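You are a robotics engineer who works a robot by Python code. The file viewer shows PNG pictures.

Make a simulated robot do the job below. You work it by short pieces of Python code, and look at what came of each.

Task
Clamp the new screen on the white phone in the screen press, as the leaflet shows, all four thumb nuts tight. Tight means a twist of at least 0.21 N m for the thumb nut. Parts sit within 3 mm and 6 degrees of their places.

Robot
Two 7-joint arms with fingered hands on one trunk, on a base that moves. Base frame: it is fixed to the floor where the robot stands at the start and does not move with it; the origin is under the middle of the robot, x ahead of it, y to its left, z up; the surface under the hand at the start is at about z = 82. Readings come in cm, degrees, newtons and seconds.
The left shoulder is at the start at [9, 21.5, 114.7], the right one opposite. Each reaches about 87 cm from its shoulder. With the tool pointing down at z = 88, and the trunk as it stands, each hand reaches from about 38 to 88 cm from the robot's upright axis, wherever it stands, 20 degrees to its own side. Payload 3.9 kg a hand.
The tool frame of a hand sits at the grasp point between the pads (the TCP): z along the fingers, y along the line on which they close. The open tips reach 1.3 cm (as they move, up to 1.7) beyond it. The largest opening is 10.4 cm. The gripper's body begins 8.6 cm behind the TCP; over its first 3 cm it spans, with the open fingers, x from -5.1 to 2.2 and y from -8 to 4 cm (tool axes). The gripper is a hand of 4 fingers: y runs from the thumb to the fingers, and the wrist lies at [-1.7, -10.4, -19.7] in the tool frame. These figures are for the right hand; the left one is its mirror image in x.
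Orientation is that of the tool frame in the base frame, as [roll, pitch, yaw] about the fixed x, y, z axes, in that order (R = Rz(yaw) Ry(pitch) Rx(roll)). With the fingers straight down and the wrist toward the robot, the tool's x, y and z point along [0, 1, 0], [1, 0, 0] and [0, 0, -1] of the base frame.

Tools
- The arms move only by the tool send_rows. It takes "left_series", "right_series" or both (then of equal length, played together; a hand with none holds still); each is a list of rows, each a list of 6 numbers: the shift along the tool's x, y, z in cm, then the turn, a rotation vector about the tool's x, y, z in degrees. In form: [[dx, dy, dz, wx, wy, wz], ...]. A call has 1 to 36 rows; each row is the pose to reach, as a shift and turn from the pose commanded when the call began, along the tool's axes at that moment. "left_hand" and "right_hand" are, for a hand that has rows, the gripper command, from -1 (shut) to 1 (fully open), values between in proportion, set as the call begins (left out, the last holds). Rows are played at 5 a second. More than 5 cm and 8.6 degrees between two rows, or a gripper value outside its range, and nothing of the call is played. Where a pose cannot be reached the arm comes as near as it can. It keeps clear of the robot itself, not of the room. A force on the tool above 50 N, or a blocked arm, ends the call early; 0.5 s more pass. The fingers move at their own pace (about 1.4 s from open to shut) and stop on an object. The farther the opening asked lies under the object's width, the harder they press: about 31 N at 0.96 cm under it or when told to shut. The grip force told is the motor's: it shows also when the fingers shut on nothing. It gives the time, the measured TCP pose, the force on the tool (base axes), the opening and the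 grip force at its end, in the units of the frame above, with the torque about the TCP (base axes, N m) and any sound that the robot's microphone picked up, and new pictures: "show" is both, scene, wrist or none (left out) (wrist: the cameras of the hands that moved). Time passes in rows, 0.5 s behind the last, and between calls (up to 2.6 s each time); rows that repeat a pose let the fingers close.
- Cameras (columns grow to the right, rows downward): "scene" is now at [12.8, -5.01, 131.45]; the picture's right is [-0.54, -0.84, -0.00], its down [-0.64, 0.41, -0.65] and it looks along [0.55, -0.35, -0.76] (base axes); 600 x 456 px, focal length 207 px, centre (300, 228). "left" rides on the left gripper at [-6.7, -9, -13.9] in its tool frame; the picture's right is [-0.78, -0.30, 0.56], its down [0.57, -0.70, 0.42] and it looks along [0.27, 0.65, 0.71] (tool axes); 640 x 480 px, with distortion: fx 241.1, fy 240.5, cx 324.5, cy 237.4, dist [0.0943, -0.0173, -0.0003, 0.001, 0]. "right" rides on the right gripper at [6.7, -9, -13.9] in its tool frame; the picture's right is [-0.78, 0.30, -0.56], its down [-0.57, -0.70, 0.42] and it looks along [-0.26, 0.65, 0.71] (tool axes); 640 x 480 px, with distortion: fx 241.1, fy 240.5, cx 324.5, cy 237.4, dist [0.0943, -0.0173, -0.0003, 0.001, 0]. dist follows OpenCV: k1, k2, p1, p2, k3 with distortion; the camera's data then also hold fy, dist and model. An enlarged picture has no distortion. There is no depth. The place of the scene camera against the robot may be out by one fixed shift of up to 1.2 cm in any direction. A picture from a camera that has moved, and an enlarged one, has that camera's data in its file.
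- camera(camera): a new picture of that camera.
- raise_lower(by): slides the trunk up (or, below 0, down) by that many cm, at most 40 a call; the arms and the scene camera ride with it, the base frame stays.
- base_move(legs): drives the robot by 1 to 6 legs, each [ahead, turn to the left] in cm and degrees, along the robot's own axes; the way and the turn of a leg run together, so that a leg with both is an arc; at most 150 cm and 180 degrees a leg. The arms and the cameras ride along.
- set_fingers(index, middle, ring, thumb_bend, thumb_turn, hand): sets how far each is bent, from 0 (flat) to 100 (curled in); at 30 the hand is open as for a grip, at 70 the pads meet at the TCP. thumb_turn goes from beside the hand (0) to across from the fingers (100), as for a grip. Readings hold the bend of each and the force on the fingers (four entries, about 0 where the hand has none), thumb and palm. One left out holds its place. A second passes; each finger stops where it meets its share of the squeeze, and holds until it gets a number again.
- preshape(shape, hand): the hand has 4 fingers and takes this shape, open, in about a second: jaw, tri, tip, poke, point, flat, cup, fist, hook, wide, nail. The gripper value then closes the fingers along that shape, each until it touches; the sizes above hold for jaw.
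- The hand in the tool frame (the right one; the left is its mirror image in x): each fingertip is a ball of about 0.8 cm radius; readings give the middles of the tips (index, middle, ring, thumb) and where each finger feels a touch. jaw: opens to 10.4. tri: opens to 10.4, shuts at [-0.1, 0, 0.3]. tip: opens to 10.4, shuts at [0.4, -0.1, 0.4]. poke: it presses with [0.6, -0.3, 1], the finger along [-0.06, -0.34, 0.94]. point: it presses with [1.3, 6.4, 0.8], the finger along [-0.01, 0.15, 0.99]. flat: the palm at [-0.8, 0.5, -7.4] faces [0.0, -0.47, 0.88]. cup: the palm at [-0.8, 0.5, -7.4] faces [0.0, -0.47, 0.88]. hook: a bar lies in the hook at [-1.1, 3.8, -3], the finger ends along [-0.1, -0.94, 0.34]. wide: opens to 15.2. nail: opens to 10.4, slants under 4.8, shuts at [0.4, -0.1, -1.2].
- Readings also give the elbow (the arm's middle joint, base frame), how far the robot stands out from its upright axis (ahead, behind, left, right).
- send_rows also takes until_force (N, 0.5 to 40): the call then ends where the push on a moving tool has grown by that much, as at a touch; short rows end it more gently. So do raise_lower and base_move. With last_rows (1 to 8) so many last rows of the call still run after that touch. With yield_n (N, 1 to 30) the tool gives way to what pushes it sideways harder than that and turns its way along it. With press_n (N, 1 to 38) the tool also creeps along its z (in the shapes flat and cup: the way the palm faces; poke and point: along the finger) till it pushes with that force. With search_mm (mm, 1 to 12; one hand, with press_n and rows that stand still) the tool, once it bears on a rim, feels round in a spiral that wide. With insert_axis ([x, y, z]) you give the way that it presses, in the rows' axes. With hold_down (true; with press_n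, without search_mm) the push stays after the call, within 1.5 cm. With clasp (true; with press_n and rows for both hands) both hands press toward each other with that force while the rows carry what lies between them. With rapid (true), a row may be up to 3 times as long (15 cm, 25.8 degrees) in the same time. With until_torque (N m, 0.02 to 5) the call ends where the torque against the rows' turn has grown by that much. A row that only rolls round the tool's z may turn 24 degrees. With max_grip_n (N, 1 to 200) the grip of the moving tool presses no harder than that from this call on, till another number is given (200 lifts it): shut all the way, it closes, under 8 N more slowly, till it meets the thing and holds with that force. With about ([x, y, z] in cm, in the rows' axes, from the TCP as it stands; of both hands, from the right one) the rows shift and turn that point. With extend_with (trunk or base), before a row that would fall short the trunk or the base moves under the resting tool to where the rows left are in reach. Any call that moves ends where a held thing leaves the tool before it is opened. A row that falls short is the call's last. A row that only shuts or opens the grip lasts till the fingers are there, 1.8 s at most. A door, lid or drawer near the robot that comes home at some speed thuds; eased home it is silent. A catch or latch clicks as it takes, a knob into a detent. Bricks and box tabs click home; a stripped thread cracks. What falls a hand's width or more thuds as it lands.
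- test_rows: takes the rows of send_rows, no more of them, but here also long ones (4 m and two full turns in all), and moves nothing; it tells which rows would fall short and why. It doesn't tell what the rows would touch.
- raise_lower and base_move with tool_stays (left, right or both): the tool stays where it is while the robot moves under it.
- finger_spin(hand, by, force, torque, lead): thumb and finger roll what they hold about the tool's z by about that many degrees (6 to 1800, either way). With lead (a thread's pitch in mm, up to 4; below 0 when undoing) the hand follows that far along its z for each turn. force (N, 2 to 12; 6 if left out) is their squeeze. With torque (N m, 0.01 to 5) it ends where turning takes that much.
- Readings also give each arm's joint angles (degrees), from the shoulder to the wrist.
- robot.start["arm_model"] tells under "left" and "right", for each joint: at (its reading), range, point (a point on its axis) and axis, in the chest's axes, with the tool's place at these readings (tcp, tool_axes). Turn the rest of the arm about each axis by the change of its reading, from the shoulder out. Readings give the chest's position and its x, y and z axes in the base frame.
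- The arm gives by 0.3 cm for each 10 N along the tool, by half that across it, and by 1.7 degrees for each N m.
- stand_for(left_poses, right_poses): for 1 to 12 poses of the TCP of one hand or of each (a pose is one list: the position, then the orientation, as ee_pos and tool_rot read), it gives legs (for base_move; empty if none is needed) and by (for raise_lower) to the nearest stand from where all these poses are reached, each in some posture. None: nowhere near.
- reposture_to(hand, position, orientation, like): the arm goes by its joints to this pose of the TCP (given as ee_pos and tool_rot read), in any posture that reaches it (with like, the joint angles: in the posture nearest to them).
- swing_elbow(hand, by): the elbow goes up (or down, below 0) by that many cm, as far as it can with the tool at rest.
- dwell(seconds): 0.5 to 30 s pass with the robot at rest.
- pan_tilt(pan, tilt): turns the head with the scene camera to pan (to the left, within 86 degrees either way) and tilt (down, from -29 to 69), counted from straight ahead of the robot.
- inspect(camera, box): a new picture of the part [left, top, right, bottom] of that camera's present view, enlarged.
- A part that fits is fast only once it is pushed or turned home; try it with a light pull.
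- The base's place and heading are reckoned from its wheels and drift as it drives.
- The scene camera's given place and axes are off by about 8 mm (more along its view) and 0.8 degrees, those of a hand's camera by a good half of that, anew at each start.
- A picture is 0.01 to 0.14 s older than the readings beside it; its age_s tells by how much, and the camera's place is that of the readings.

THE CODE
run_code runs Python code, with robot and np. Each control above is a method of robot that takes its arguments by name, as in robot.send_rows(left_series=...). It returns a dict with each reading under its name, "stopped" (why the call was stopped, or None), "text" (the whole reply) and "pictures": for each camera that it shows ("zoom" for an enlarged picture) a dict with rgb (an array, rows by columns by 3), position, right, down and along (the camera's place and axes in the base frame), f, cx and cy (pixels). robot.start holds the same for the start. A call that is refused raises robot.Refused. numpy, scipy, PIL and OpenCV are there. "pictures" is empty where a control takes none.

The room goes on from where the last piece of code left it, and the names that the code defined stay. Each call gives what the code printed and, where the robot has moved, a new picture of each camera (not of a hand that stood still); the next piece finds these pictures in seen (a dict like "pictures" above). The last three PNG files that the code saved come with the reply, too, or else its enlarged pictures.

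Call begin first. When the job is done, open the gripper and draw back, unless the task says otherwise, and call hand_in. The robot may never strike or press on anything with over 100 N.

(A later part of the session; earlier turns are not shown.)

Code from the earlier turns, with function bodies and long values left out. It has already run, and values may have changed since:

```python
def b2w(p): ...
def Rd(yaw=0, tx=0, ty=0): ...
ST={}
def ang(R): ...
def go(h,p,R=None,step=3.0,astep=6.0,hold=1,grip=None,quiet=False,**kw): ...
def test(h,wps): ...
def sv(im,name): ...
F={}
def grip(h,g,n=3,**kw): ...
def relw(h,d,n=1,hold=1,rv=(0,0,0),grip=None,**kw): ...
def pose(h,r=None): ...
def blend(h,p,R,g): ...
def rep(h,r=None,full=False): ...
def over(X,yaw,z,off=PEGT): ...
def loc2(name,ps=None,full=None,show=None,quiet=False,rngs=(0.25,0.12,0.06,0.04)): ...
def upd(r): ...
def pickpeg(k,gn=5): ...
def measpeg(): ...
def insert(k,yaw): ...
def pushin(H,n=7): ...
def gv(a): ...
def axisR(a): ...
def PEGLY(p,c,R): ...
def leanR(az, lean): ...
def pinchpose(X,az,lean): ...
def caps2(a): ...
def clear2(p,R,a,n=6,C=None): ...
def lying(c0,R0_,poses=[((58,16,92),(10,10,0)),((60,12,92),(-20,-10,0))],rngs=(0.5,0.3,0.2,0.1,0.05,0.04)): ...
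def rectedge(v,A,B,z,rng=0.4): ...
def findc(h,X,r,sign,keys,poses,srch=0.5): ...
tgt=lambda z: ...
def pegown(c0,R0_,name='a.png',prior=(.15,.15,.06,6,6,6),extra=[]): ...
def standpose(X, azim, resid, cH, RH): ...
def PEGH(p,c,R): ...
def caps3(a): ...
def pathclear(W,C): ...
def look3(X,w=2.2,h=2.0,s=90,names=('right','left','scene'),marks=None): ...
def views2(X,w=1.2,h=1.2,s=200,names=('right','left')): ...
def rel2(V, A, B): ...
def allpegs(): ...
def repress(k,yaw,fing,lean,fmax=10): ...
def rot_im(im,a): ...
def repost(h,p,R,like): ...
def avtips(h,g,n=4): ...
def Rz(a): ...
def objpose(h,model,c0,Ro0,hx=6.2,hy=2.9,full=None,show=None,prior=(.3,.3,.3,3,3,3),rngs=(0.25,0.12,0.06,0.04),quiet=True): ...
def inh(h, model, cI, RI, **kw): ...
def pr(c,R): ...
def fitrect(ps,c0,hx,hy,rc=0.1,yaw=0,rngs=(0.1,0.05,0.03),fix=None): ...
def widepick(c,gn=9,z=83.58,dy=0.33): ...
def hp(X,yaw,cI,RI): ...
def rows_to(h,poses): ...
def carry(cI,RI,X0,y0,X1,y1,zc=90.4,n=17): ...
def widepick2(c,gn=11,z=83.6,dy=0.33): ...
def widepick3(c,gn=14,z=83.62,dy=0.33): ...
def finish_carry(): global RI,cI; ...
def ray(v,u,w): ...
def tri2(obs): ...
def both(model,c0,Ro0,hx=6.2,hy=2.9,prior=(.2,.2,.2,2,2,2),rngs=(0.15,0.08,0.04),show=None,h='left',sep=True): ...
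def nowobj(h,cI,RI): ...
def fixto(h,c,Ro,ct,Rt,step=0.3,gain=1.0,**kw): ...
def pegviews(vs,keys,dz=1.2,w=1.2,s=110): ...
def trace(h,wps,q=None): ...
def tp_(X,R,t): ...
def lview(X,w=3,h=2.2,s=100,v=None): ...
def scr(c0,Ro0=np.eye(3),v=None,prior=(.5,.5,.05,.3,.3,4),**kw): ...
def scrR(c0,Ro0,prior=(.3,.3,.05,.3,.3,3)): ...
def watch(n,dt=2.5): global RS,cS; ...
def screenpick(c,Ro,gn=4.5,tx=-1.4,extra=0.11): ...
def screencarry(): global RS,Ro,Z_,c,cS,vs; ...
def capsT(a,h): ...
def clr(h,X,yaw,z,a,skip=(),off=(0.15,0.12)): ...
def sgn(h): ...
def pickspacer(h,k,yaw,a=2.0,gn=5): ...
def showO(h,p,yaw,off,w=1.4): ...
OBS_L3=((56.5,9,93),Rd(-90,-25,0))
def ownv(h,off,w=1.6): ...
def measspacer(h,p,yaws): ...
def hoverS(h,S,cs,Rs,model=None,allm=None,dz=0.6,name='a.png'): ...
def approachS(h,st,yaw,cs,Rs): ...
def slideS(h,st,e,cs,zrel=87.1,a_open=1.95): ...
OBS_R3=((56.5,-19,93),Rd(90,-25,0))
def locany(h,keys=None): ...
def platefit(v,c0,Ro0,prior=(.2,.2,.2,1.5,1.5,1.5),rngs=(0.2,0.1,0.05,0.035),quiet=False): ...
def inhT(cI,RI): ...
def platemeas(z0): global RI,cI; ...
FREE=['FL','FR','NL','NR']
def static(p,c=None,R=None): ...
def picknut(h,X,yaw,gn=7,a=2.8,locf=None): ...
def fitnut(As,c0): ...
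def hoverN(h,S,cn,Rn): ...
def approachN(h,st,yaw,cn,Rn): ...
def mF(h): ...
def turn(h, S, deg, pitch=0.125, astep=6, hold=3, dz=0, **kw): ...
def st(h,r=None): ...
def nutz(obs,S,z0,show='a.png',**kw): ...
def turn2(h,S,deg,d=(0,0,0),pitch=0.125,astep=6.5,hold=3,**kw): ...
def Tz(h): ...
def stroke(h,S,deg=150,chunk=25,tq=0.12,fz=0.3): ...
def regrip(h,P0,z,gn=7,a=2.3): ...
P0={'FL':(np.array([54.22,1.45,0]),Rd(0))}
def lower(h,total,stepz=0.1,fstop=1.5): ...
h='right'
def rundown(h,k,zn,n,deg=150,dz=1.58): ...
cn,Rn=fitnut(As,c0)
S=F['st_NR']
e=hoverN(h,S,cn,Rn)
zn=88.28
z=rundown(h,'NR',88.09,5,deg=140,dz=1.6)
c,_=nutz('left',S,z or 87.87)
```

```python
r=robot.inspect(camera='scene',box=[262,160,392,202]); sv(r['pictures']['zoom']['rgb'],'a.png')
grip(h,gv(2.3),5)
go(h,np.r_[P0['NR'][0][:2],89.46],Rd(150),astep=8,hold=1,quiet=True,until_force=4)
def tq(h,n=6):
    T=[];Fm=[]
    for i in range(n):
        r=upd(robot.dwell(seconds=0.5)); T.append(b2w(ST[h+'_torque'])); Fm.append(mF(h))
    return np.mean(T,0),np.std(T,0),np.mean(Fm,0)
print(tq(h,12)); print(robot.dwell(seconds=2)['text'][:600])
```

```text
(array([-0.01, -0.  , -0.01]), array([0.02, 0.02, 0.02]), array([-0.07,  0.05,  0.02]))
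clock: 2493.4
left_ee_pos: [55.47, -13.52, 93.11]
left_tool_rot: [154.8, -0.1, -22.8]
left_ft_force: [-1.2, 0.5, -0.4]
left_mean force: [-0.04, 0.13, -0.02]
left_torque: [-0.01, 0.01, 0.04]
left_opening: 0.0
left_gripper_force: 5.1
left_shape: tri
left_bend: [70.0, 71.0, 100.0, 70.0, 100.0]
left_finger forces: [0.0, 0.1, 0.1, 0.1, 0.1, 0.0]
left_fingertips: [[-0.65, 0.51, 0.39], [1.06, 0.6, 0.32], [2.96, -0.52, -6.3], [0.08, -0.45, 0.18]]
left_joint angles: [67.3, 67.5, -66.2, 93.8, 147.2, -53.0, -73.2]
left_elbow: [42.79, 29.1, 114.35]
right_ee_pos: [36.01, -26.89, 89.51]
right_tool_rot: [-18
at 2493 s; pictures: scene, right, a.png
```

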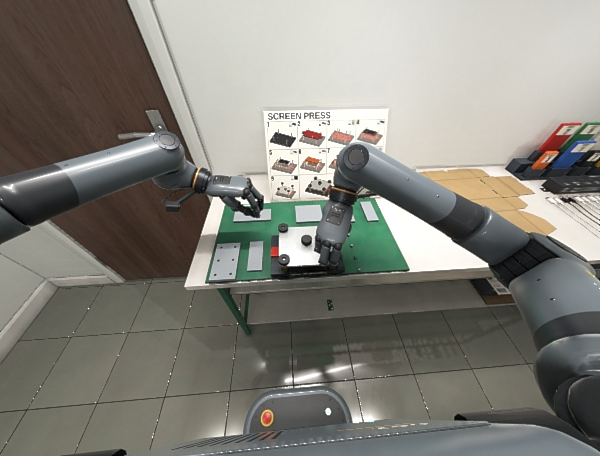

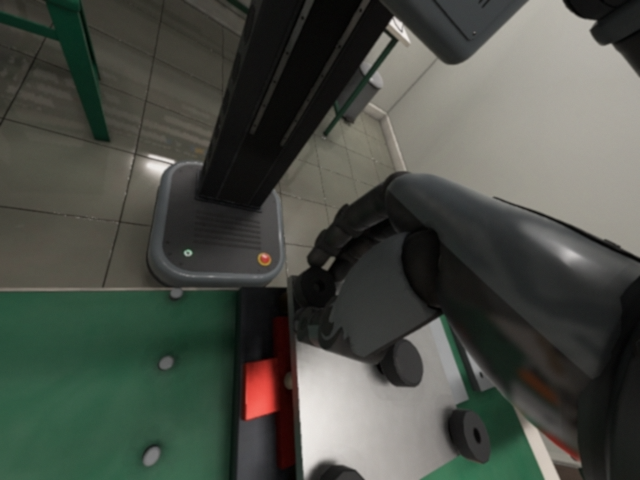

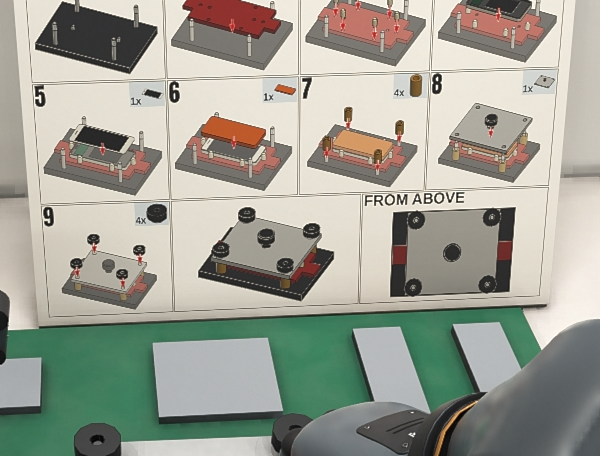

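```python
def creep(h,S,maxdeg,stepdeg,target,n=3,tqs=0.2):
    done=0; log=[]; T=0
    while done<maxdeg-1e-6:
        f=mF(h); d=np.clip(np.r_[0.012*f[:2],0.02*(f[2]-0.3)],-0.06,0.06)
        r=turn2(h,S,stepdeg,d,astep=4,hold=2,until_torque=tqs); done+=stepdeg
        t0=Tz(h); hd=r.get('heard'); T,sd,Fm=tq(h,n); T=(T[2]*n+t0)/(n+1)
        log.append(f"{done}:{T:.3f}")
        if hd: log.append('HEARD '+str(hd))
        if r['stopped']: log.append(r['stopped']); break
        if T>target or np.linalg.norm(Fm)>9: break
    print('  ',' '.join(log),' F',mF(h),'ff',ST[h+'_finger forces'],ST.get(h+'_touch'),'yaw',ang(pose(h)[1])[0]); return T
r=grip(h,-1,9,max_grip_n=14); print(ST.get(h+'_touch'),ST[h+'_finger forces'],mF(h))
T=creep(h,S,130,10,0.08)
c,_=nutz('left',S,87.82)
```

```text
[[0.71, 1.39, 0.4], [-0.81, 1.17, 0.41], None, [0.1, -1.38, 0.31]] [9.4, 5.1, 0.0, 0.1, 12.1, 0.0] [-1.57  0.99  0.  ]
   10:0.000 20:0.030 30:0.030 40:0.022 50:-0.007 60:0.010 70:0.045 80:0.020 90:0.033 100:0.015 110:0.028 120:0.028 130:-0.007  F [-1.08  0.14 -0.02] ff [6.8, 2.5, 0.0, 0.1, 9.0, 0.0] [[0.7, 1.27, 0.4], [-0.78, 1.05, 0.41], None, [0.16, -1.39, 0.29]] yaw 19.920000017058257
  nut bottom [ 43.51 -10.85  87.81] tilt [-0.01 -0.14]
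at 2531 s; pictures: scene, right, a.png
```

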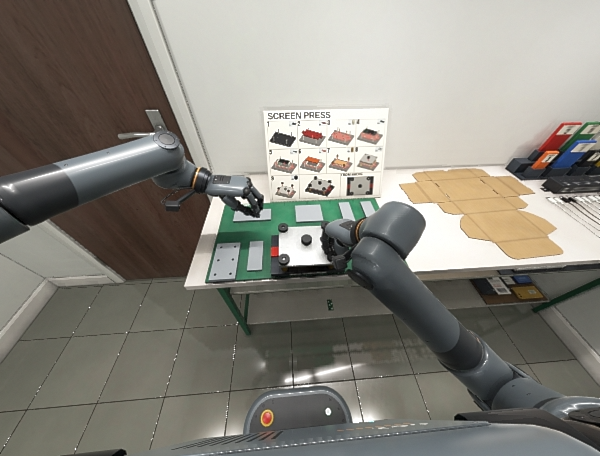

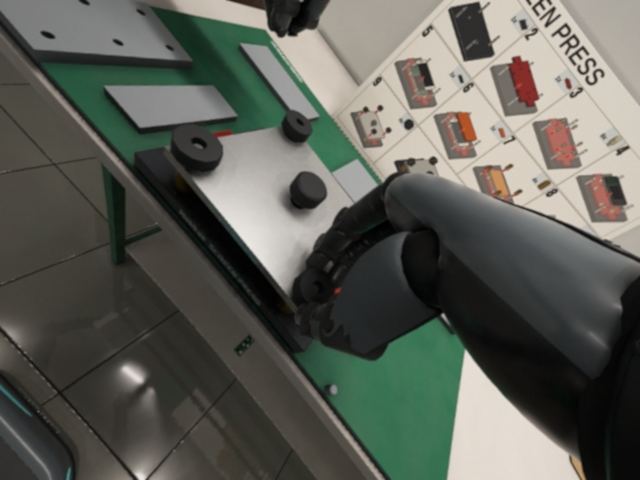

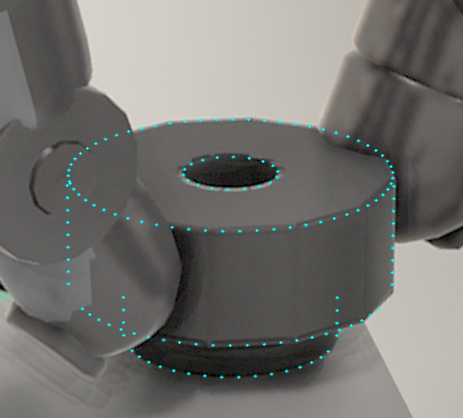

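```python
P0['NR']=(P0['NR'][0]+[-0.04,0.03,0],Rd(155))
if regrip(h,P0['NR'],89.44,gn=14):
    T=creep(h,S,130,10,0.08)
c,_=nutz('left',S,87.78)
```

```text
regrip z 89.44 [[0.65, 1.36, 0.51], [-0.84, 1.08, 0.42], None, [0.15, -1.4, 0.3]] [10.2, 5.3, 0.1, 0.1, 12.5, 0.1] [-1.89  0.94  0.15]
   10:0.050 20:0.018 30:0.025 40:0.020 50:0.050 60:0.033 70:0.045 80:0.060 90:0.062 100:0.092  F [-0.23 -0.7  -0.26] ff [10.5, 3.5, 0.0, 0.0, 14.0, 0.0] [[0.69, 1.38, 0.44], [-0.77, 1.07, 0.42], None, [0.17, -1.43, 0.26]] yaw 55.12003485541308
  nut bottom [ 43.5  -10.85  87.79] tilt [ 0.25 -0.12]
at 2566 s; pictures: scene, right, a.png
```

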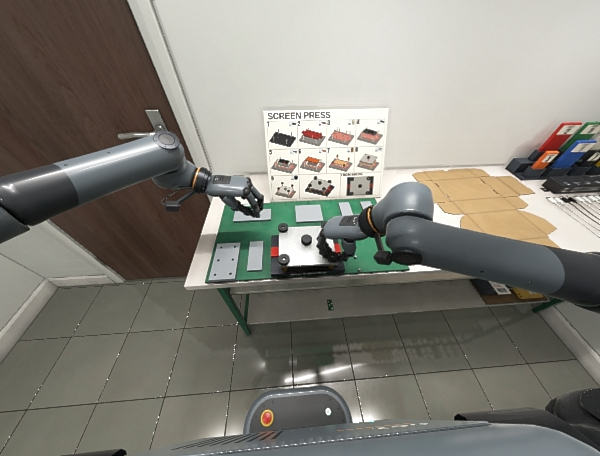

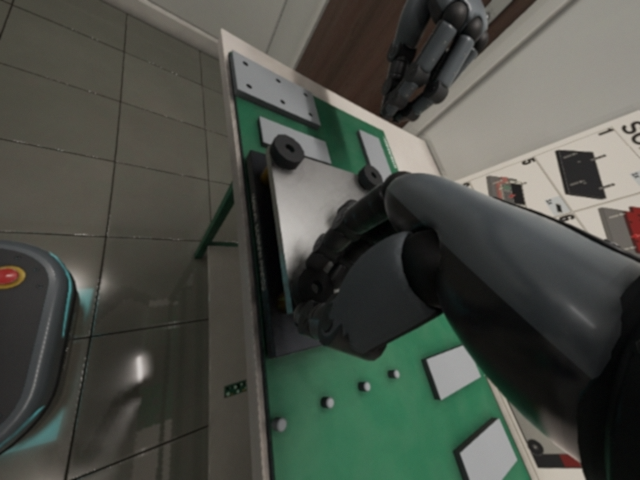

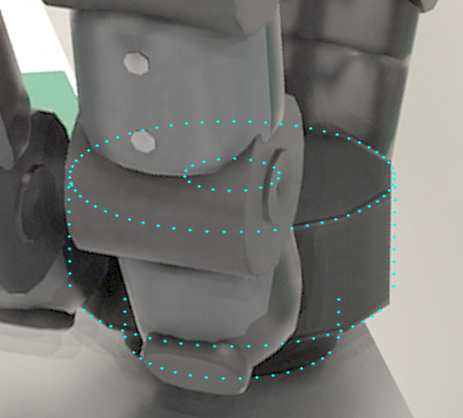

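```python
def leave(h,park=True):
    grip(h,gv(2.6),5); r=relw(h,(0,0,95-pose(h)[0][2]),5,1,until_force=4)
    if r['stopped']: st(h,r); return False
    if park:
        s=1 if h=='left' else -1
        go(h,(51,-4.65+s*11,96),Rd(-90*s),quiet=True); go(h,*(OBS_L3 if h=='left' else OBS_R3),quiet=True,grip=-1,max_grip_n=5)
    return True
def engage(h,k,z,gn=14):
    p,R=P0[k]; s=1 if h=='left' else -1
    if abs(pose(h)[0][1]+4.65)>12: go(h,(51,-4.65+s*11,96),Rd(-90*s),quiet=True,grip=gv(2.8))
    go(h,np.r_[p[:2],95],R,quiet=True,grip=gv(2.8)); go(h,np.r_[p[:2],91.6],R,quiet=True,hold=2)
    vo=loc2(h,quiet=True); d=vo['true'][0]-pose(h)[0]; print('  vis-est',d)
    if np.linalg.norm(d)<0.3: blend(h,*vo['true'],0.6)
    r=go(h,np.r_[p[:2],z],R,quiet=True,step=0.4,until_force=3)
    if r['stopped']: return False
    r=grip(h,-1,10,max_grip_n=gn); ff=ST[h+'_finger forces']; print('  grip',k,ST.get(h+'_touch'),ff,mF(h))
    return min(ff[0],ff[1],ff[4])>0.5
leave('right')
h='left'; S=F['st_FL']
if engage(h,'FL',89.5): T=creep(h,S,150,15,0.07)
c,_=nutz('right',S,87.82)
```

```text
vis-est [ 0.   -0.01  0.01]
  grip FL [[-0.49, 1.34, 0.38], [0.65, 1.33, 0.38], None, [0.09, -1.42, 0.2]] [6.9, 7.1, 0.0, 0.1, 12.2, 0.0] [ 0.75 -0.27  0.15]
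   15:0.033 30:0.020 45:0.022 60:0.030 75:0.013 90:0.015 105:0.022 120:0.030 135:0.025 150:0.052  F [2.43 0.55 0.66] ff [7.1, 8.2, 0.1, 0.0, 13.9, 0.1] [[-0.49, 1.27, 0.38], [0.78, 1.33, 0.36], None, [0.08, -1.36, 0.34]] yaw -150.00804186167184
  nut bottom [54.3   1.55 87.83] tilt [-0.66  0.04]
at 2613 s; pictures: scene, right, left, a.png
```

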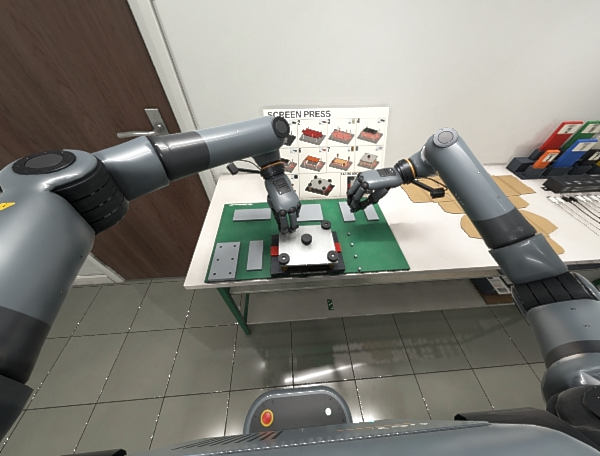

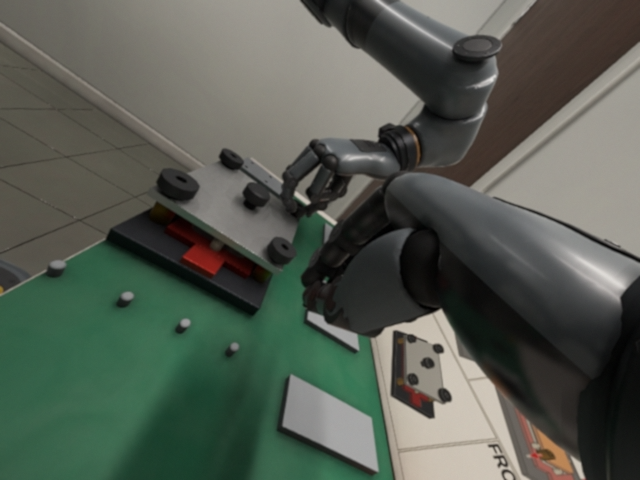

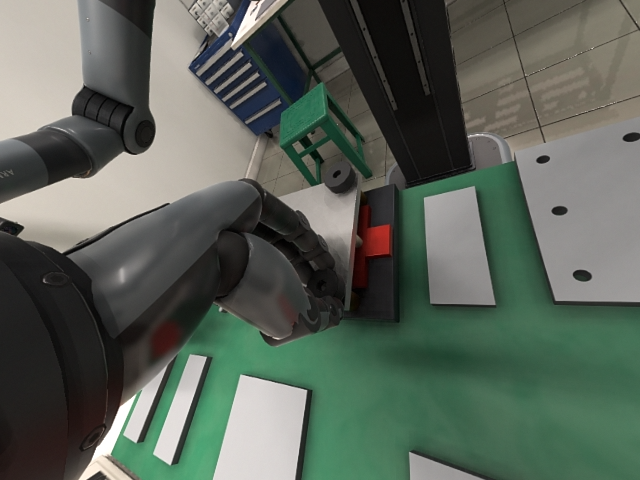

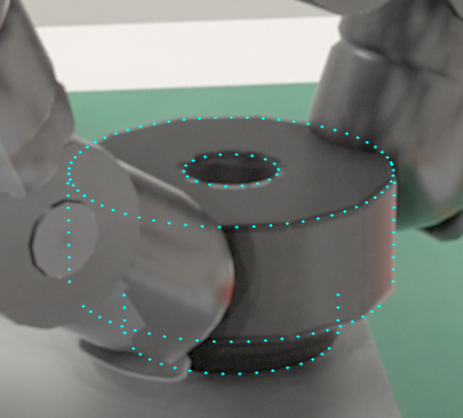

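```python
def snug(h,k,z,target=0.08,deg=150,step=12.5,maxn=3,gn=14,first=True):
    S=F['st_'+k]
    for i in range(maxn):
        if (i or not first) and not regrip(h,P0[k],z,gn=gn): return None
        T=creep(h,S,deg,step,target)
        if T>target: return T
        if abs(abs(ang(pose(h)[1])[0]-ang(P0[k][1])[0])-deg)>5: print('short stroke'); return None
T=snug(h,'FL',89.46,first=False,maxn=2)
c,_=nutz('right',S,87.79)
if T and leave(h,False):
    S=F['st_NL']
    if engage(h,'NL',89.48): T=snug(h,'NL',89.45,maxn=2)
    c,_=nutz('right',S,87.79)
```

```text
regrip z 89.46 [[-0.82, 1.34, 0.44], [0.83, 1.11, 0.43], None, [-0.1, -1.25, 0.31]] [7.8, 5.1, 0.1, 0.0, 13.2, 0.1] [ 0.12 -0.04  0.29]
   12.5:0.022 25.0:0.003 37.5:0.055 50.0:0.022 62.5:0.028 75.0:0.028 87.5:0.010 100.0:0.057 112.5:0.055 125.0:0.050 137.5:0.070 150.0:0.050  F [-0.99 -0.79  0.31] ff [10.2, 4.6, 0.1, 0.1, 12.9, 0.0] [[-0.81, 1.38, 0.36], [0.77, 1.12, 0.37], None, [-0.1, -1.38, 0.28]] yaw -149.9600698558366
regrip z 89.46 [[-0.55, 1.25, 0.39], [0.93, 1.25, 0.39], None, [0.08, -1.48, 0.27]] [7.4, 5.6, 0.0, 0.1, 14.1, 0.0] [-0.73 -0.71 -0.05]
   12.5:0.098  F [-0.76  0.45  0.14] ff [7.6, 6.6, 0.0, 0.2, 13.3, 0.0] [[-0.71, 1.25, 0.41], [0.9, 1.21, 0.41], None, [-0.07, -1.51, 0.29]] yaw -12.419930272103002
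  nut bottom [54.31  1.56 87.79] tilt [-0.34  0.05]
  vis-est [0.05 0.01 0.05]
  grip NL [[-0.51, 1.35, 0.45], [0.71, 1.29, 0.36], None, [0.07, -1.45, 0.27]] [7.6, 3.9, 0.0, 0.0, 10.4, 0.0] [ 0.13 -0.63  0.12]
   12.5:0.023 25.0:0.028 37.5:0.028 50.0:0.040 62.5:0.003 75.0:0.015 87.5:0.022 100.0:0.028 112.5:0.028 125.0:0.022 137.5:0.035 150.0:0.035  F [-0.65 -0.19  0.19] ff [8.0, 6.6, 0.0, 0.0, 12.0, 0.2] [[-0.52, 1.27, 0.53], [0.92, 1.34, 0.36], None, [0.11, -1.42, 0.3]] yaw -149.98400698938815
regrip z 89.45 [[-0.71, 1.3, 0.45], [0.8, 1.24, 0.45], None, [-0.06, -1.41, 0.3]] [7.1, 4.6, 0.0, 0.0, 12.2, 0.1] [-0.28  0.22  0.08]
   12.5:0.035 25.0:0.007 37.5:0.030 50.0:0.025 62.5:0.005 75.0:0.018 87.5:0.050 100.0:0.033 112.5:0.057 125.0:0.055 137.5:0.103  F [-0.43 -2.44  0.14] ff [8.9, 6.8, 0.0, 0.0, 11.7, 0.1] [[-0.63, 1.43, 0.42], [0.79, 1.19, 0.42], None, [-0.09, -1.25, 0.29]] yaw -137.50000000000017
  nut bottom [43.51  1.55 87.81] tilt [-0.55 -0.03]
at 2759 s; pictures: scene, left, a.png
```

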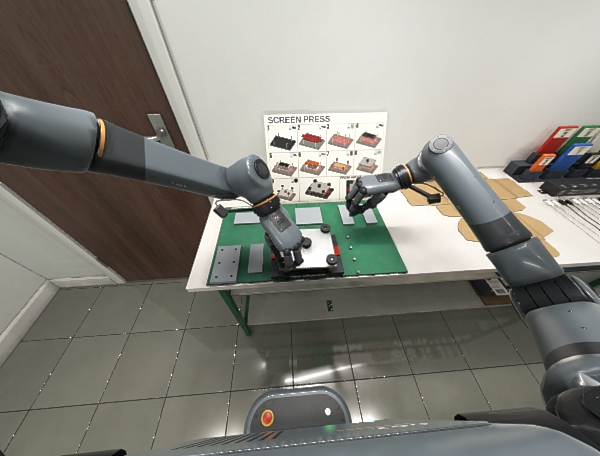

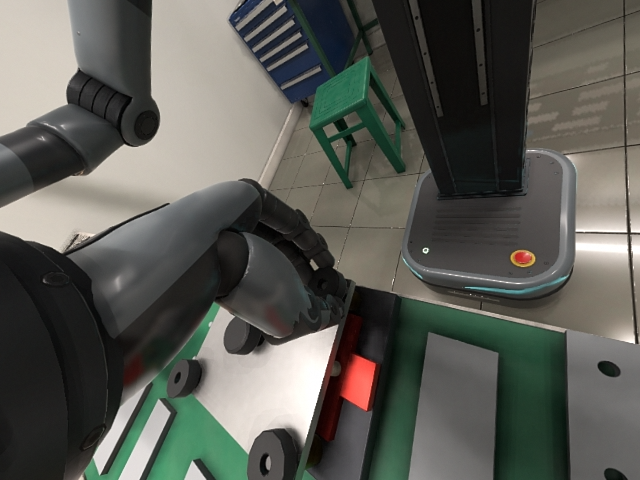

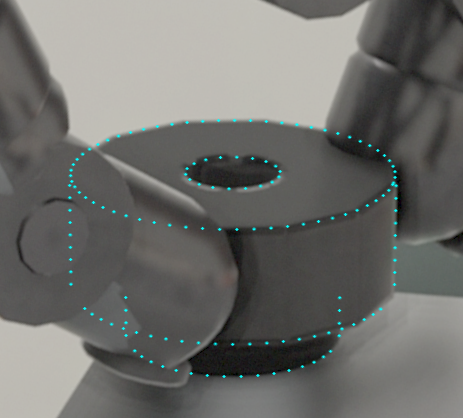

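```python
rep(h,None,True)
leave('left'); rep(h,None,True)
ez=b2w(ST['left_elbow'])[2]
if ez>112: r=upd(robot.swing_elbow(hand='left',by=float(106-ez))); rep(h,r,True)
h='right'; S=F['st_FR']
P0['FR']=(P0['FR'][0]+[-0.06,0.03,0],Rd(150))
if engage(h,'FR',89.48): T=snug(h,'FR',89.45,maxn=3)
c,_=nutz('left',S,87.79); rep(h,None,True)
```

```text
left: est=[43.52  1.63 89.29] p=[43.57  1.57 89.48] ang=[-137.2   -0.1    0. ] F=[-0.52 -2.39 -0.1 ] T=[-0.05  0.02  0.14] open=1.96 grip=14.3
   q=[109.3, 45.9, -127.5, 95.1, -14.8, 56.8, 62.6] elbow=[ 34.4   30.46 127.64] chestz=114.64
   ff=[8.9, 6.8, 0.0, 0.0, 11.7, 0.1] bend=[61.0, 63.0, 100.0, 62.0, 100.0] tips=[[-0.83, 1.9, 0.41], [1.05, 1.62, 0.39], [2.99, -0.46, -6.5], [-0.05, -1.89, 0.35]]
left: est=[56.45  8.99 93.  ] p=[56.37  8.98 92.99] ang=[-90.14 -25.2    0.21] F=[-0.05 -0.13 -0.4 ] T=[-0.01  0.03 -0.01] open=0.0 grip=3.0
   q=[84.4, 66.8, -109.1, 87.4, 2.9, 50.1, 68.0] elbow=[ 29.61  42.03 119.67] chestz=114.65
   ff=[0.0, 0.1, 0.0, 0.1, 0.0, 0.1] bend=[70.0, 71.0, 95.0, 70.0, 100.0] tips=[[-0.72, 0.75, 0.44], [1.17, 0.4, 0.42], [3.02, -0.7, -5.45], [-0.01, -0.73, 0.23]]
left: est=[56.45  8.99 93.  ] p=[56.41  8.95 92.99] ang=[-90.02 -25.2    0.1 ] F=[ 0.68 -0.58  0.1 ] T=[-0.02 -0.02  0.01] open=0.0 grip=5.0
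   q=[47.9, 56.6, -51.9, 78.1, -44.7, 62.9, 96.2] elbow=[ 27.31  42.41 105.98] chestz=114.47
   ff=[0.1, 0.0, 0.1, 0.0, 0.1, 0.0] bend=[70.0, 71.0, 100.0, 70.0, 100.0] tips=[[-0.69, 0.57, 0.47], [1.1, 0.26, 0.25], [3.03, -0.51, -6.26], [-0.05, -0.52, 0.19]]
  vis-est [0.   0.07 0.06]
  grip FR [[0.57, 1.22, 0.37], [-0.92, 1.18, 0.44], None, [-0.07, -1.45, 0.29]] [6.4, 6.9, 0.0, 0.1, 12.7, 0.1] [ 0.09  0.   -0.16]
   12.5:0.022 25.0:0.022 37.5:0.035 50.0:0.043 62.5:0.043 75.0:0.030 87.5:0.028 100.0:0.018 112.5:0.035 125.0:0.025 137.5:0.017 150.0:0.035  F [-0.59  0.29  0.6 ] ff [6.9, 6.1, 0.0, 0.0, 12.0, 0.1] [[0.75, 1.36, 0.46], [-0.92, 1.1, 0.41], None, [0.13, -1.4, 0.27]] yaw -2.99456585731733e-14
regrip z 89.45 [[0.71, 1.42, 0.4], [-0.66, 1.32, 0.26], None, [0.02, -1.26, 0.31]] [7.9, 4.8, 0.0, 0.0, 13.0, 0.0] [ 0.1  -0.15  0.19]
   12.5:0.030 25.0:0.025 37.5:0.028 50.0:0.015 62.5:0.015 75.0:-0.010 87.5:0.013 100.0:0.038 112.5:0.080  F [-0.69 -0.63  0.04] ff [8.3, 4.4, 0.0, 0.0, 13.8, 0.0] [[0.81, 1.36, 0.43], [-0.8, 1.2, 0.29], None, [0.08, -1.27, 0.33]] yaw 37.62003485541301
  nut bottom [ 54.29 -10.85  87.8 ] tilt [ 0.11 -0.02]
right: est=[ 54.26 -11.01  89.37] p=[ 54.16 -10.99  89.45] ang=[37.7 -0.3 -0.2] F=[-1.21 -0.72 -0.1 ] T=[-0.03  0.01  0.07] open=1.97 grip=14.1
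   q=[51.9, 70.7, -62.0, 125.5, 56.1, -51.5, 35.8] elbow=[ 24.67 -45.58 111.44] chestz=114.65
   ff=[8.3, 4.4, 0.0, 0.0, 13.8, 0.0] bend=[62.0, 64.0, 100.0, 63.0, 100.0] tips=[[0.84, 1.9, 0.41], [-1.08, 1.61, 0.34], [-3.01, -0.48, -6.37], [-0.11, -1.84, 0.28]]
at 2850 s; pictures: scene, right, left, a.png
```

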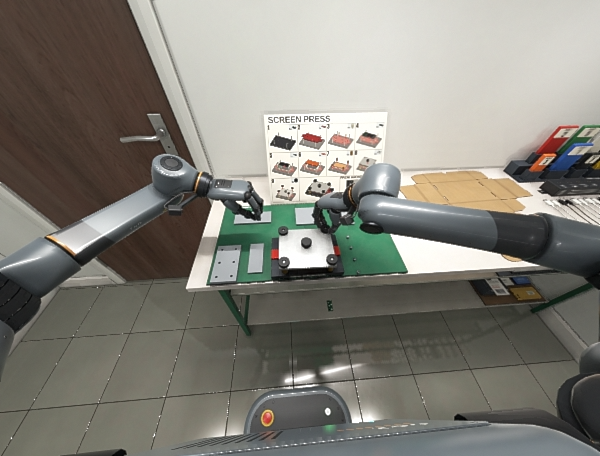

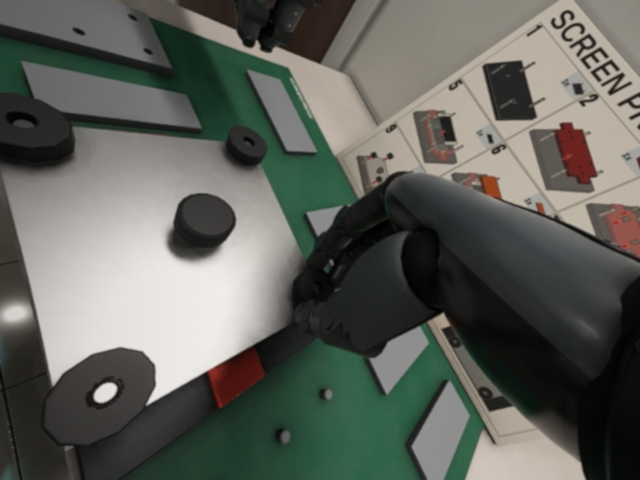

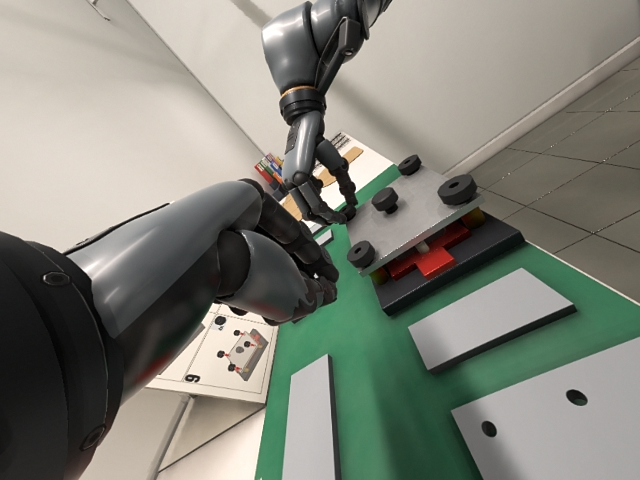

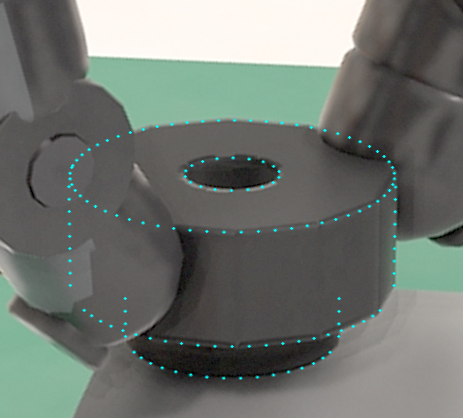

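```python
if regrip(h,P0['FR'],89.42,gn=22):
    T=creep(h,S,120,6,0.19,n=4,tqs=0.3)
print(tq(h,8))
```

```text
regrip z 89.42 [[0.58, 1.44, 0.38], [-0.87, 1.28, 0.32], None, [-0.09, -1.35, 0.28]] [7.7, 7.4, 0.0, 0.1, 15.4, 0.1] [ 0.05 -0.98 -0.05]
   6:0.080 12:0.088 18:0.116 24:0.116 30:0.144 36:0.150 42:0.174 48:0.176 54:0.200  F [-0.3  -2.61  0.63] ff [15.2, 10.4, 0.0, 0.1, 21.1, 0.1] [[0.51, 1.36, 0.41], [-0.77, 1.36, 0.33], None, [-0.06, -1.3, 0.32]] yaw 95.99993018680927
(array([0.01, 0.01, 0.2 ]), array([0.02, 0.03, 0.02]), array([-0.53, -2.53,  0.54]))
at 2890 s; pictures: scene, right
```

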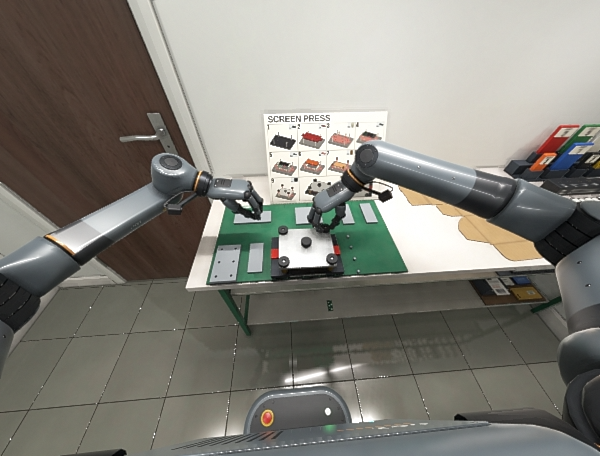

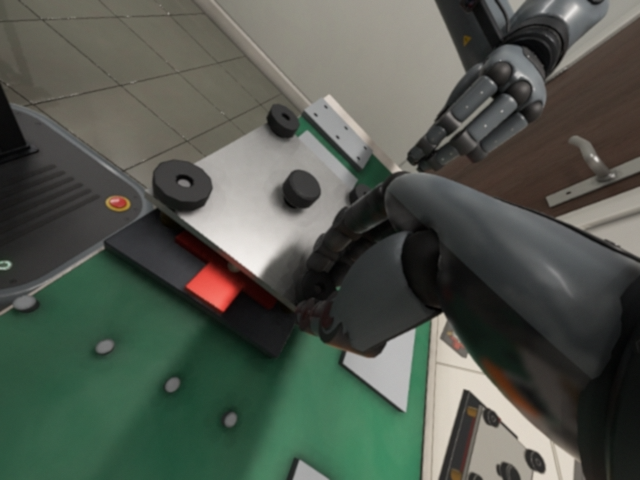

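```python
if leave(h,False):
    S=F['st_NR']
    if engage(h,'NR',89.42,gn=22): T=creep(h,S,120,6,0.19,n=4,tqs=0.3)
    print(tq(h,8))
leave('right'); rep('right',None,True)
h='left'
for k in('NL','FL'):
    S=F['st_'+k]
    print(k,test(h,[((51,6.35,96),Rd(-90)),over(S,0,95,(0.17,0.03))]+[over(S,y,89.5,(0.17,0.03)) for y in range(0,-141,-20)])[:400])
```

```text
vis-est [ 0.08  0.   -0.04]
  grip NR [[0.77, 1.36, 0.42], [-0.83, 1.06, 0.31], None, [0.01, -1.35, 0.18]] [8.0, 6.1, 0.0, 0.1, 14.5, 0.1] [-0.    0.18  0.04]
   6:0.080 12:0.100 18:0.114 24:0.140 30:0.160 36:0.186 42:0.196  F [-0.24 -0.33 -0.17] ff [12.6, 6.5, 0.0, 0.1, 19.7, 0.0] [[0.72, 1.47, 0.37], [-0.81, 1.15, 0.45], None, [0.05, -1.32, 0.15]] yaw 112.9839930267541
(array([0.02, 0.  , 0.19]), array([0.02, 0.02, 0.02]), array([0.39, 0.04, 0.09]))
right: est=[ 56.46 -18.98  93.02] p=[ 56.39 -18.95  93.04] ang=[ 90.1 -24.8  -0. ] F=[0.33 0.25 0.  ] T=[-0.01  0.03 -0.02] open=0.0 grip=4.2
   q=[45.7, 67.2, -39.8, 88.0, 136.3, -70.2, -73.9] elbow=[ 24.37 -46.05 109.82] chestz=114.88
   ff=[0.1, 0.1, 0.0, 0.1, 0.0, 0.0] bend=[69.0, 71.0, 95.0, 70.0, 100.0] tips=[[0.77, 0.51, 0.51], [-1.07, 0.45, 0.43], [-3.0, -0.75, -5.4], [0.0, -0.77, 0.26]]
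NL left hand would fall short: row 2, 3, 4, 5 (row 2: joint 5, 7 at its end (1 is at the shoulder); short by 3.1 cm and 31.0 degrees; another posture of the arm reaches the last pose; with extend_with the robot looks for a place from which the rows are in reach)
left fingertips at the last pose, as now bent (base frame): [[40.0, -14.7, 89.1], [40.8, -16.3, 89.2], [42.1, -17.9, 95.8], [41.3, -15.1, 89
FL left hand would fall short: row 2, 3, 4, 5 (row 2: joint 5, 7 at its end (1 is at the shoulder); short by 2.0 cm and 28.0 degrees; another posture of the arm reaches the last pose; with extend_with the robot looks for a place from which the rows are in reach)
left fingertips at the last pose, as now bent (base frame): [[50.0, -18.9, 89.1], [50.8, -20.5, 89.2], [52.1, -22.1, 95.8], [51.2, -19.2, 89
at 2935 s; pictures: scene, right, 6470_zoom.png, 6471_zoom.png, 6472_zoom.png
```

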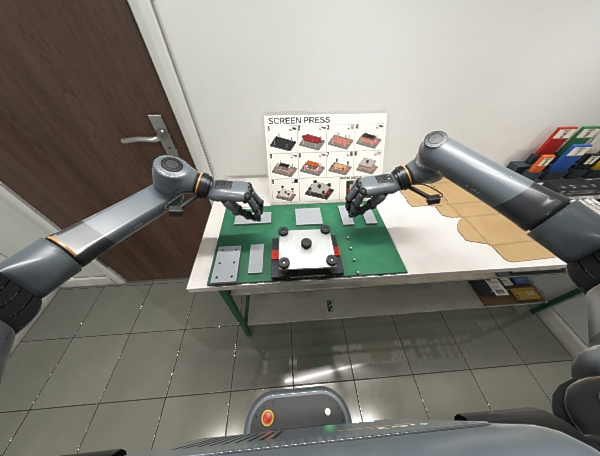

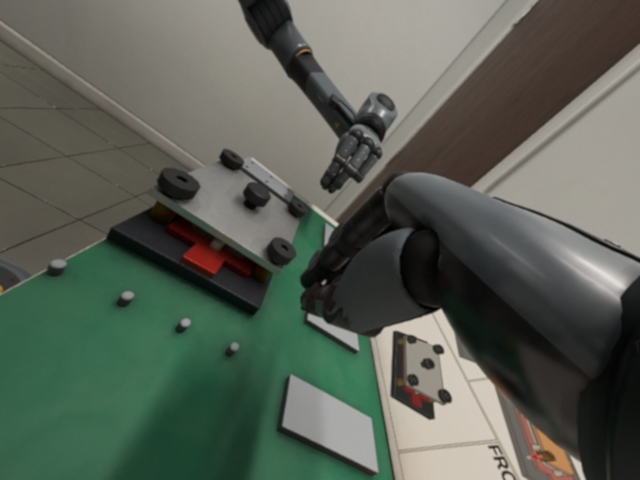

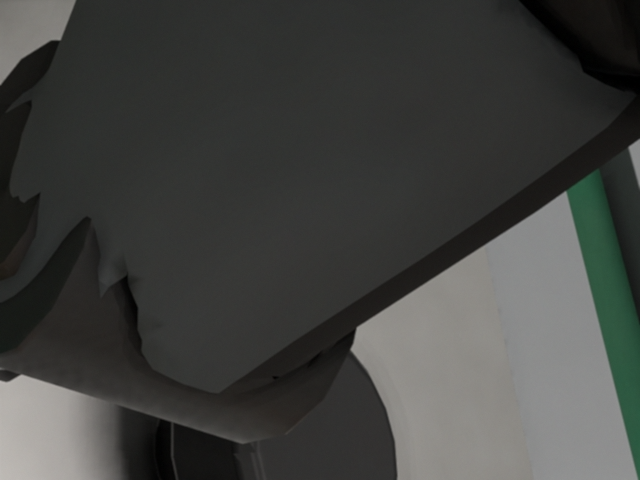

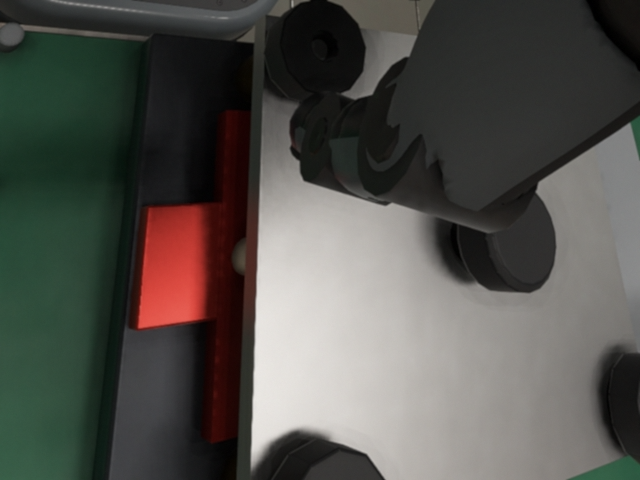

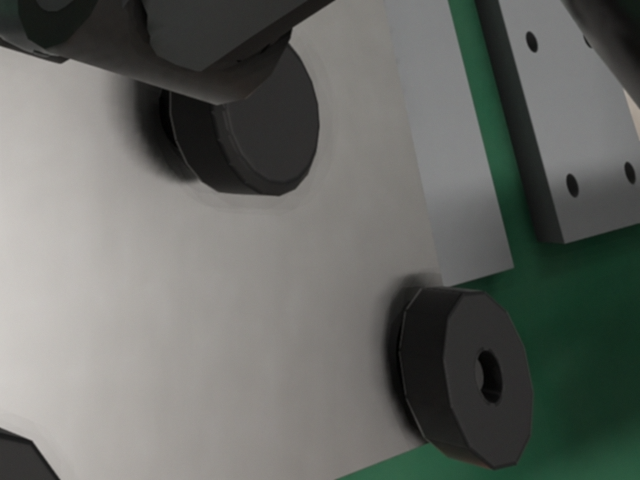

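```python
for k in('NL','FL'):
    S=F['st_'+k]
    for y0 in(-50,-65,-80):
        print(k,y0,test(h,[((51,6.35,96),Rd(-90)),over(S,y0,95,(0.17,0.03))]+[over(S,y,89.5,(0.17,0.03)) for y in range(y0,-171,-15)]).split('\n')[0][:200])
```

```text
NL -50 every row is in reach
NL -65 every row is in reach
NL -80 every row is in reach
FL -50 every row is in reach
FL -65 every row is in reach
FL -80 every row is in reach
at 2935 s; pictures: scene
```

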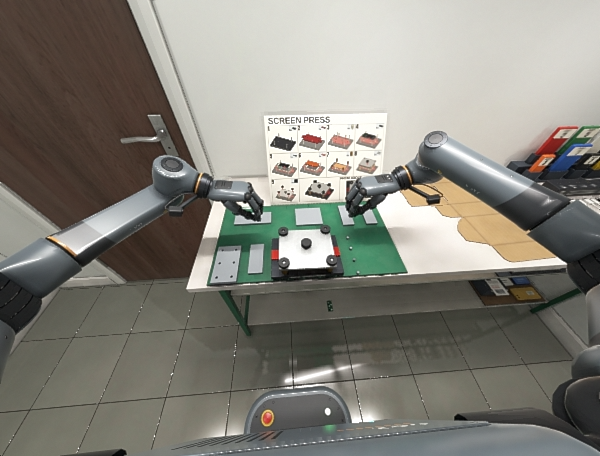

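```python
for k in('NL','FL'):
    P0[k]=(np.r_[F['st_'+k][:2]-(Rz(-65)@np.array([0.06,0.10,0]))[:2],0],Rd(-65))
S=F['st_NL']
if engage(h,'NL',89.42,gn=22): T=creep(h,S,90,6,0.19,n=4,tqs=0.3); print(tq(h,8))
rep(h,None,True)
if leave(h,False):
    S=F['st_FL']
    if engage(h,'FL',89.42,gn=22): T=creep(h,S,90,6,0.19,n=4,tqs=0.3); print(tq(h,8))
rep(h,None,True)
c,_=nutz('right',S,87.78)
```

```text
vis-est [ 0.01 -0.06 -0.  ]
  grip NL [[-0.56, 1.31, 0.38], [1.0, 1.33, 0.51], None, [0.04, -1.31, 0.35]] [9.9, 10.9, 0.0, 0.1, 21.9, 0.0] [-1.36  0.25  0.07]
   6:0.112 12:0.122 18:0.152 24:0.158 30:0.198  F [-0.61  2.4   0.35] ff [9.8, 10.3, 0.0, 0.0, 23.7, 0.1] [[-0.59, 1.35, 0.37], [0.95, 1.48, 0.41], None, [0.08, -1.28, 0.3]] yaw -94.99997207473157
(array([-0.  , -0.  ,  0.19]), array([0.02, 0.01, 0.02]), array([-0.76,  2.34,  0.34]))
left: est=[43.35  1.65 89.39] p=[43.41  1.65 89.37] ang=[-94.8  -0.1  -0.1] F=[-1.31  1.84  0.7 ] T=[ 0.01 -0.01  0.2 ] open=1.82 grip=22.0
   q=[93.7, 63.8, -108.2, 108.8, -44.3, 34.7, 115.9] elbow=[ 31.22  39.81 122.61] chestz=114.54
   ff=[10.7, 10.8, 0.1, 0.1, 24.4, 0.0] bend=[63.0, 62.0, 100.0, 63.0, 100.0] tips=[[-0.78, 1.66, 0.32], [1.08, 1.74, 0.43], [3.01, -0.45, -6.47], [0.0, -1.84, 0.29]]
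  vis-est [-0.02 -0.01 -0.03]
  grip FL [[-0.73, 1.38, 0.39], [0.8, 1.29, 0.35], None, [0.02, -1.27, 0.22]] [13.8, 10.0, 0.1, 0.0, 20.7, 0.1] [ 1.08 -1.33  0.75]
   6:0.060 12:0.094 18:0.110 24:0.112 30:0.148 36:0.150 42:0.182 48:0.194  F [-1.2  -2.12 -0.09] ff [13.2, 15.3, 0.0, 0.0, 20.6, 0.0] [[-0.58, 1.42, 0.46], [0.85, 1.33, 0.44], None, [0.09, -1.31, 0.27]] yaw -112.98397909640434
(array([-0.07,  0.01,  0.2 ]), array([0.02, 0.02, 0.01]), array([-1.18, -2.39,  0.04]))
left: est=[54.29  1.6  89.42] p=[54.22  1.63 89.41] ang=[-112.9    0.2    0. ] F=[-0.7 -3.  -0.5] T=[-0.04 -0.01  0.2 ] open=1.86 grip=21.8
   q=[86.6, 46.4, -98.9, 73.2, -36.0, 61.9, 89.4] elbow=[ 35.89  33.33 117.88] chestz=114.55
   ff=[13.4, 15.3, 0.1, 0.0, 20.5, 0.0] bend=[62.0, 64.0, 100.0, 61.0, 100.0] tips=[[-0.88, 1.81, 0.38], [1.14, 1.59, 0.4], [2.96, -0.36, -6.42], [-0.01, -1.85, 0.17]]
  nut bottom [54.3   1.55 87.81] tilt [-0.04  0.32]
at 3004 s; pictures: scene, left, a.png
```

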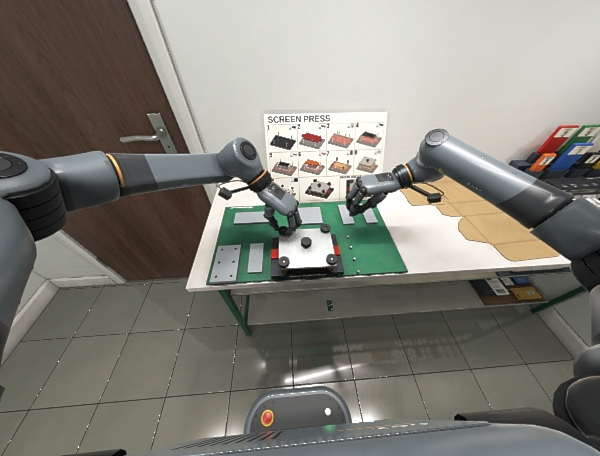

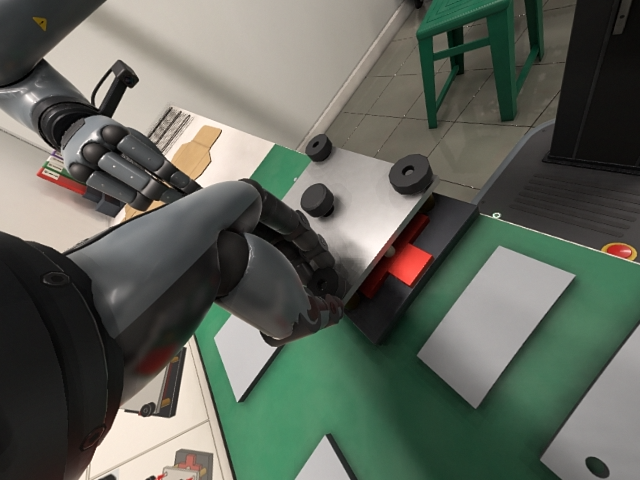

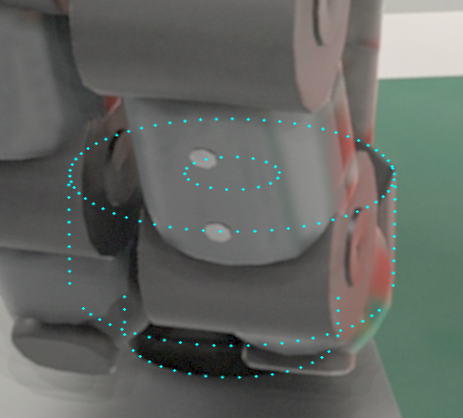

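```python
RES={}
if regrip(h,P0['FL'],89.42,gn=26):
    T=creep(h,S,66,5.5,0.28,n=4,tqs=0.4); RES['FL']=tq(h,10); print(RES['FL'])
if leave(h,False):
    S=F['st_NL']
    if engage(h,'NL',89.42,gn=26): T=creep(h,S,66,5.5,0.28,n=4,tqs=0.4); RES['NL']=tq(h,10); print(RES['NL'])
rep(h,None,True)
```

```text
regrip z 89.42 [[-0.61, 1.43, 0.41], [0.82, 1.26, 0.5], None, [0.0, -1.26, 0.26]] [15.8, 11.8, 0.0, 0.0, 23.2, 0.1] [-0.3  -1.37  0.2 ]
   5.5:0.136 11.0:0.240 16.5:0.234 22.0:0.260 27.5:0.300  F [2.83 0.01 0.5 ] ff [14.8, 21.5, 0.0, 0.0, 24.7, 0.0] [[-0.52, 1.42, 0.4], [0.81, 1.45, 0.84], None, [-0.01, -1.2, 0.23]] yaw -92.53999999147044
(array([-0.07, -0.11,  0.3 ]), array([0.03, 0.02, 0.02]), array([ 2.57, -0.19,  0.92]))
  vis-est [-0.17  0.14  0.18]
  grip NL [[-0.71, 1.18, 0.37], [0.93, 1.0, 0.29], None, [-0.04, -1.5, 0.15]] [14.2, 10.3, 0.1, 0.0, 22.7, 0.1] [ 0.59 -0.75  0.1 ]
   5.5:0.100 11.0:0.176 16.5:0.184 22.0:0.212 27.5:0.224 33.0:0.246 38.5:0.298  F [ 0.15 -0.65  0.23] ff [17.5, 10.4, 0.0, 0.0, 24.4, 0.0] [[-0.8, 1.28, 0.34], [0.81, 0.84, 0.41], None, [-0.03, -1.53, 0.26]] yaw -103.51599999596444
(array([-0.08,  0.  ,  0.27]), array([0.02, 0.03, 0.02]), array([-0.09, -0.25,  0.74]))
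left: est=[43.5   1.56 89.42] p=[43.6   1.41 89.42] ang=[-102.8   -0.4    0.1] F=[-0.06  0.41  0.2 ] T=[-0.1   0.01  0.29] open=1.58 grip=26.0
   q=[87.7, 61.8, -101.0, 104.5, -45.9, 42.4, 109.8] elbow=[ 31.64  39.39 120.74] chestz=114.57
   ff=[16.3, 9.9, 0.0, 0.0, 23.5, 0.0] bend=[62.0, 66.0, 100.0, 60.0, 100.0] tips=[[-0.78, 1.75, 0.46], [1.11, 1.3, 0.47], [3.02, -0.45, -6.49], [0.0, -1.9, 0.2]]
at 3067 s; pictures: scene, left, 6685_zoom.png, 6686_zoom.png, 6687_zoom.png
```

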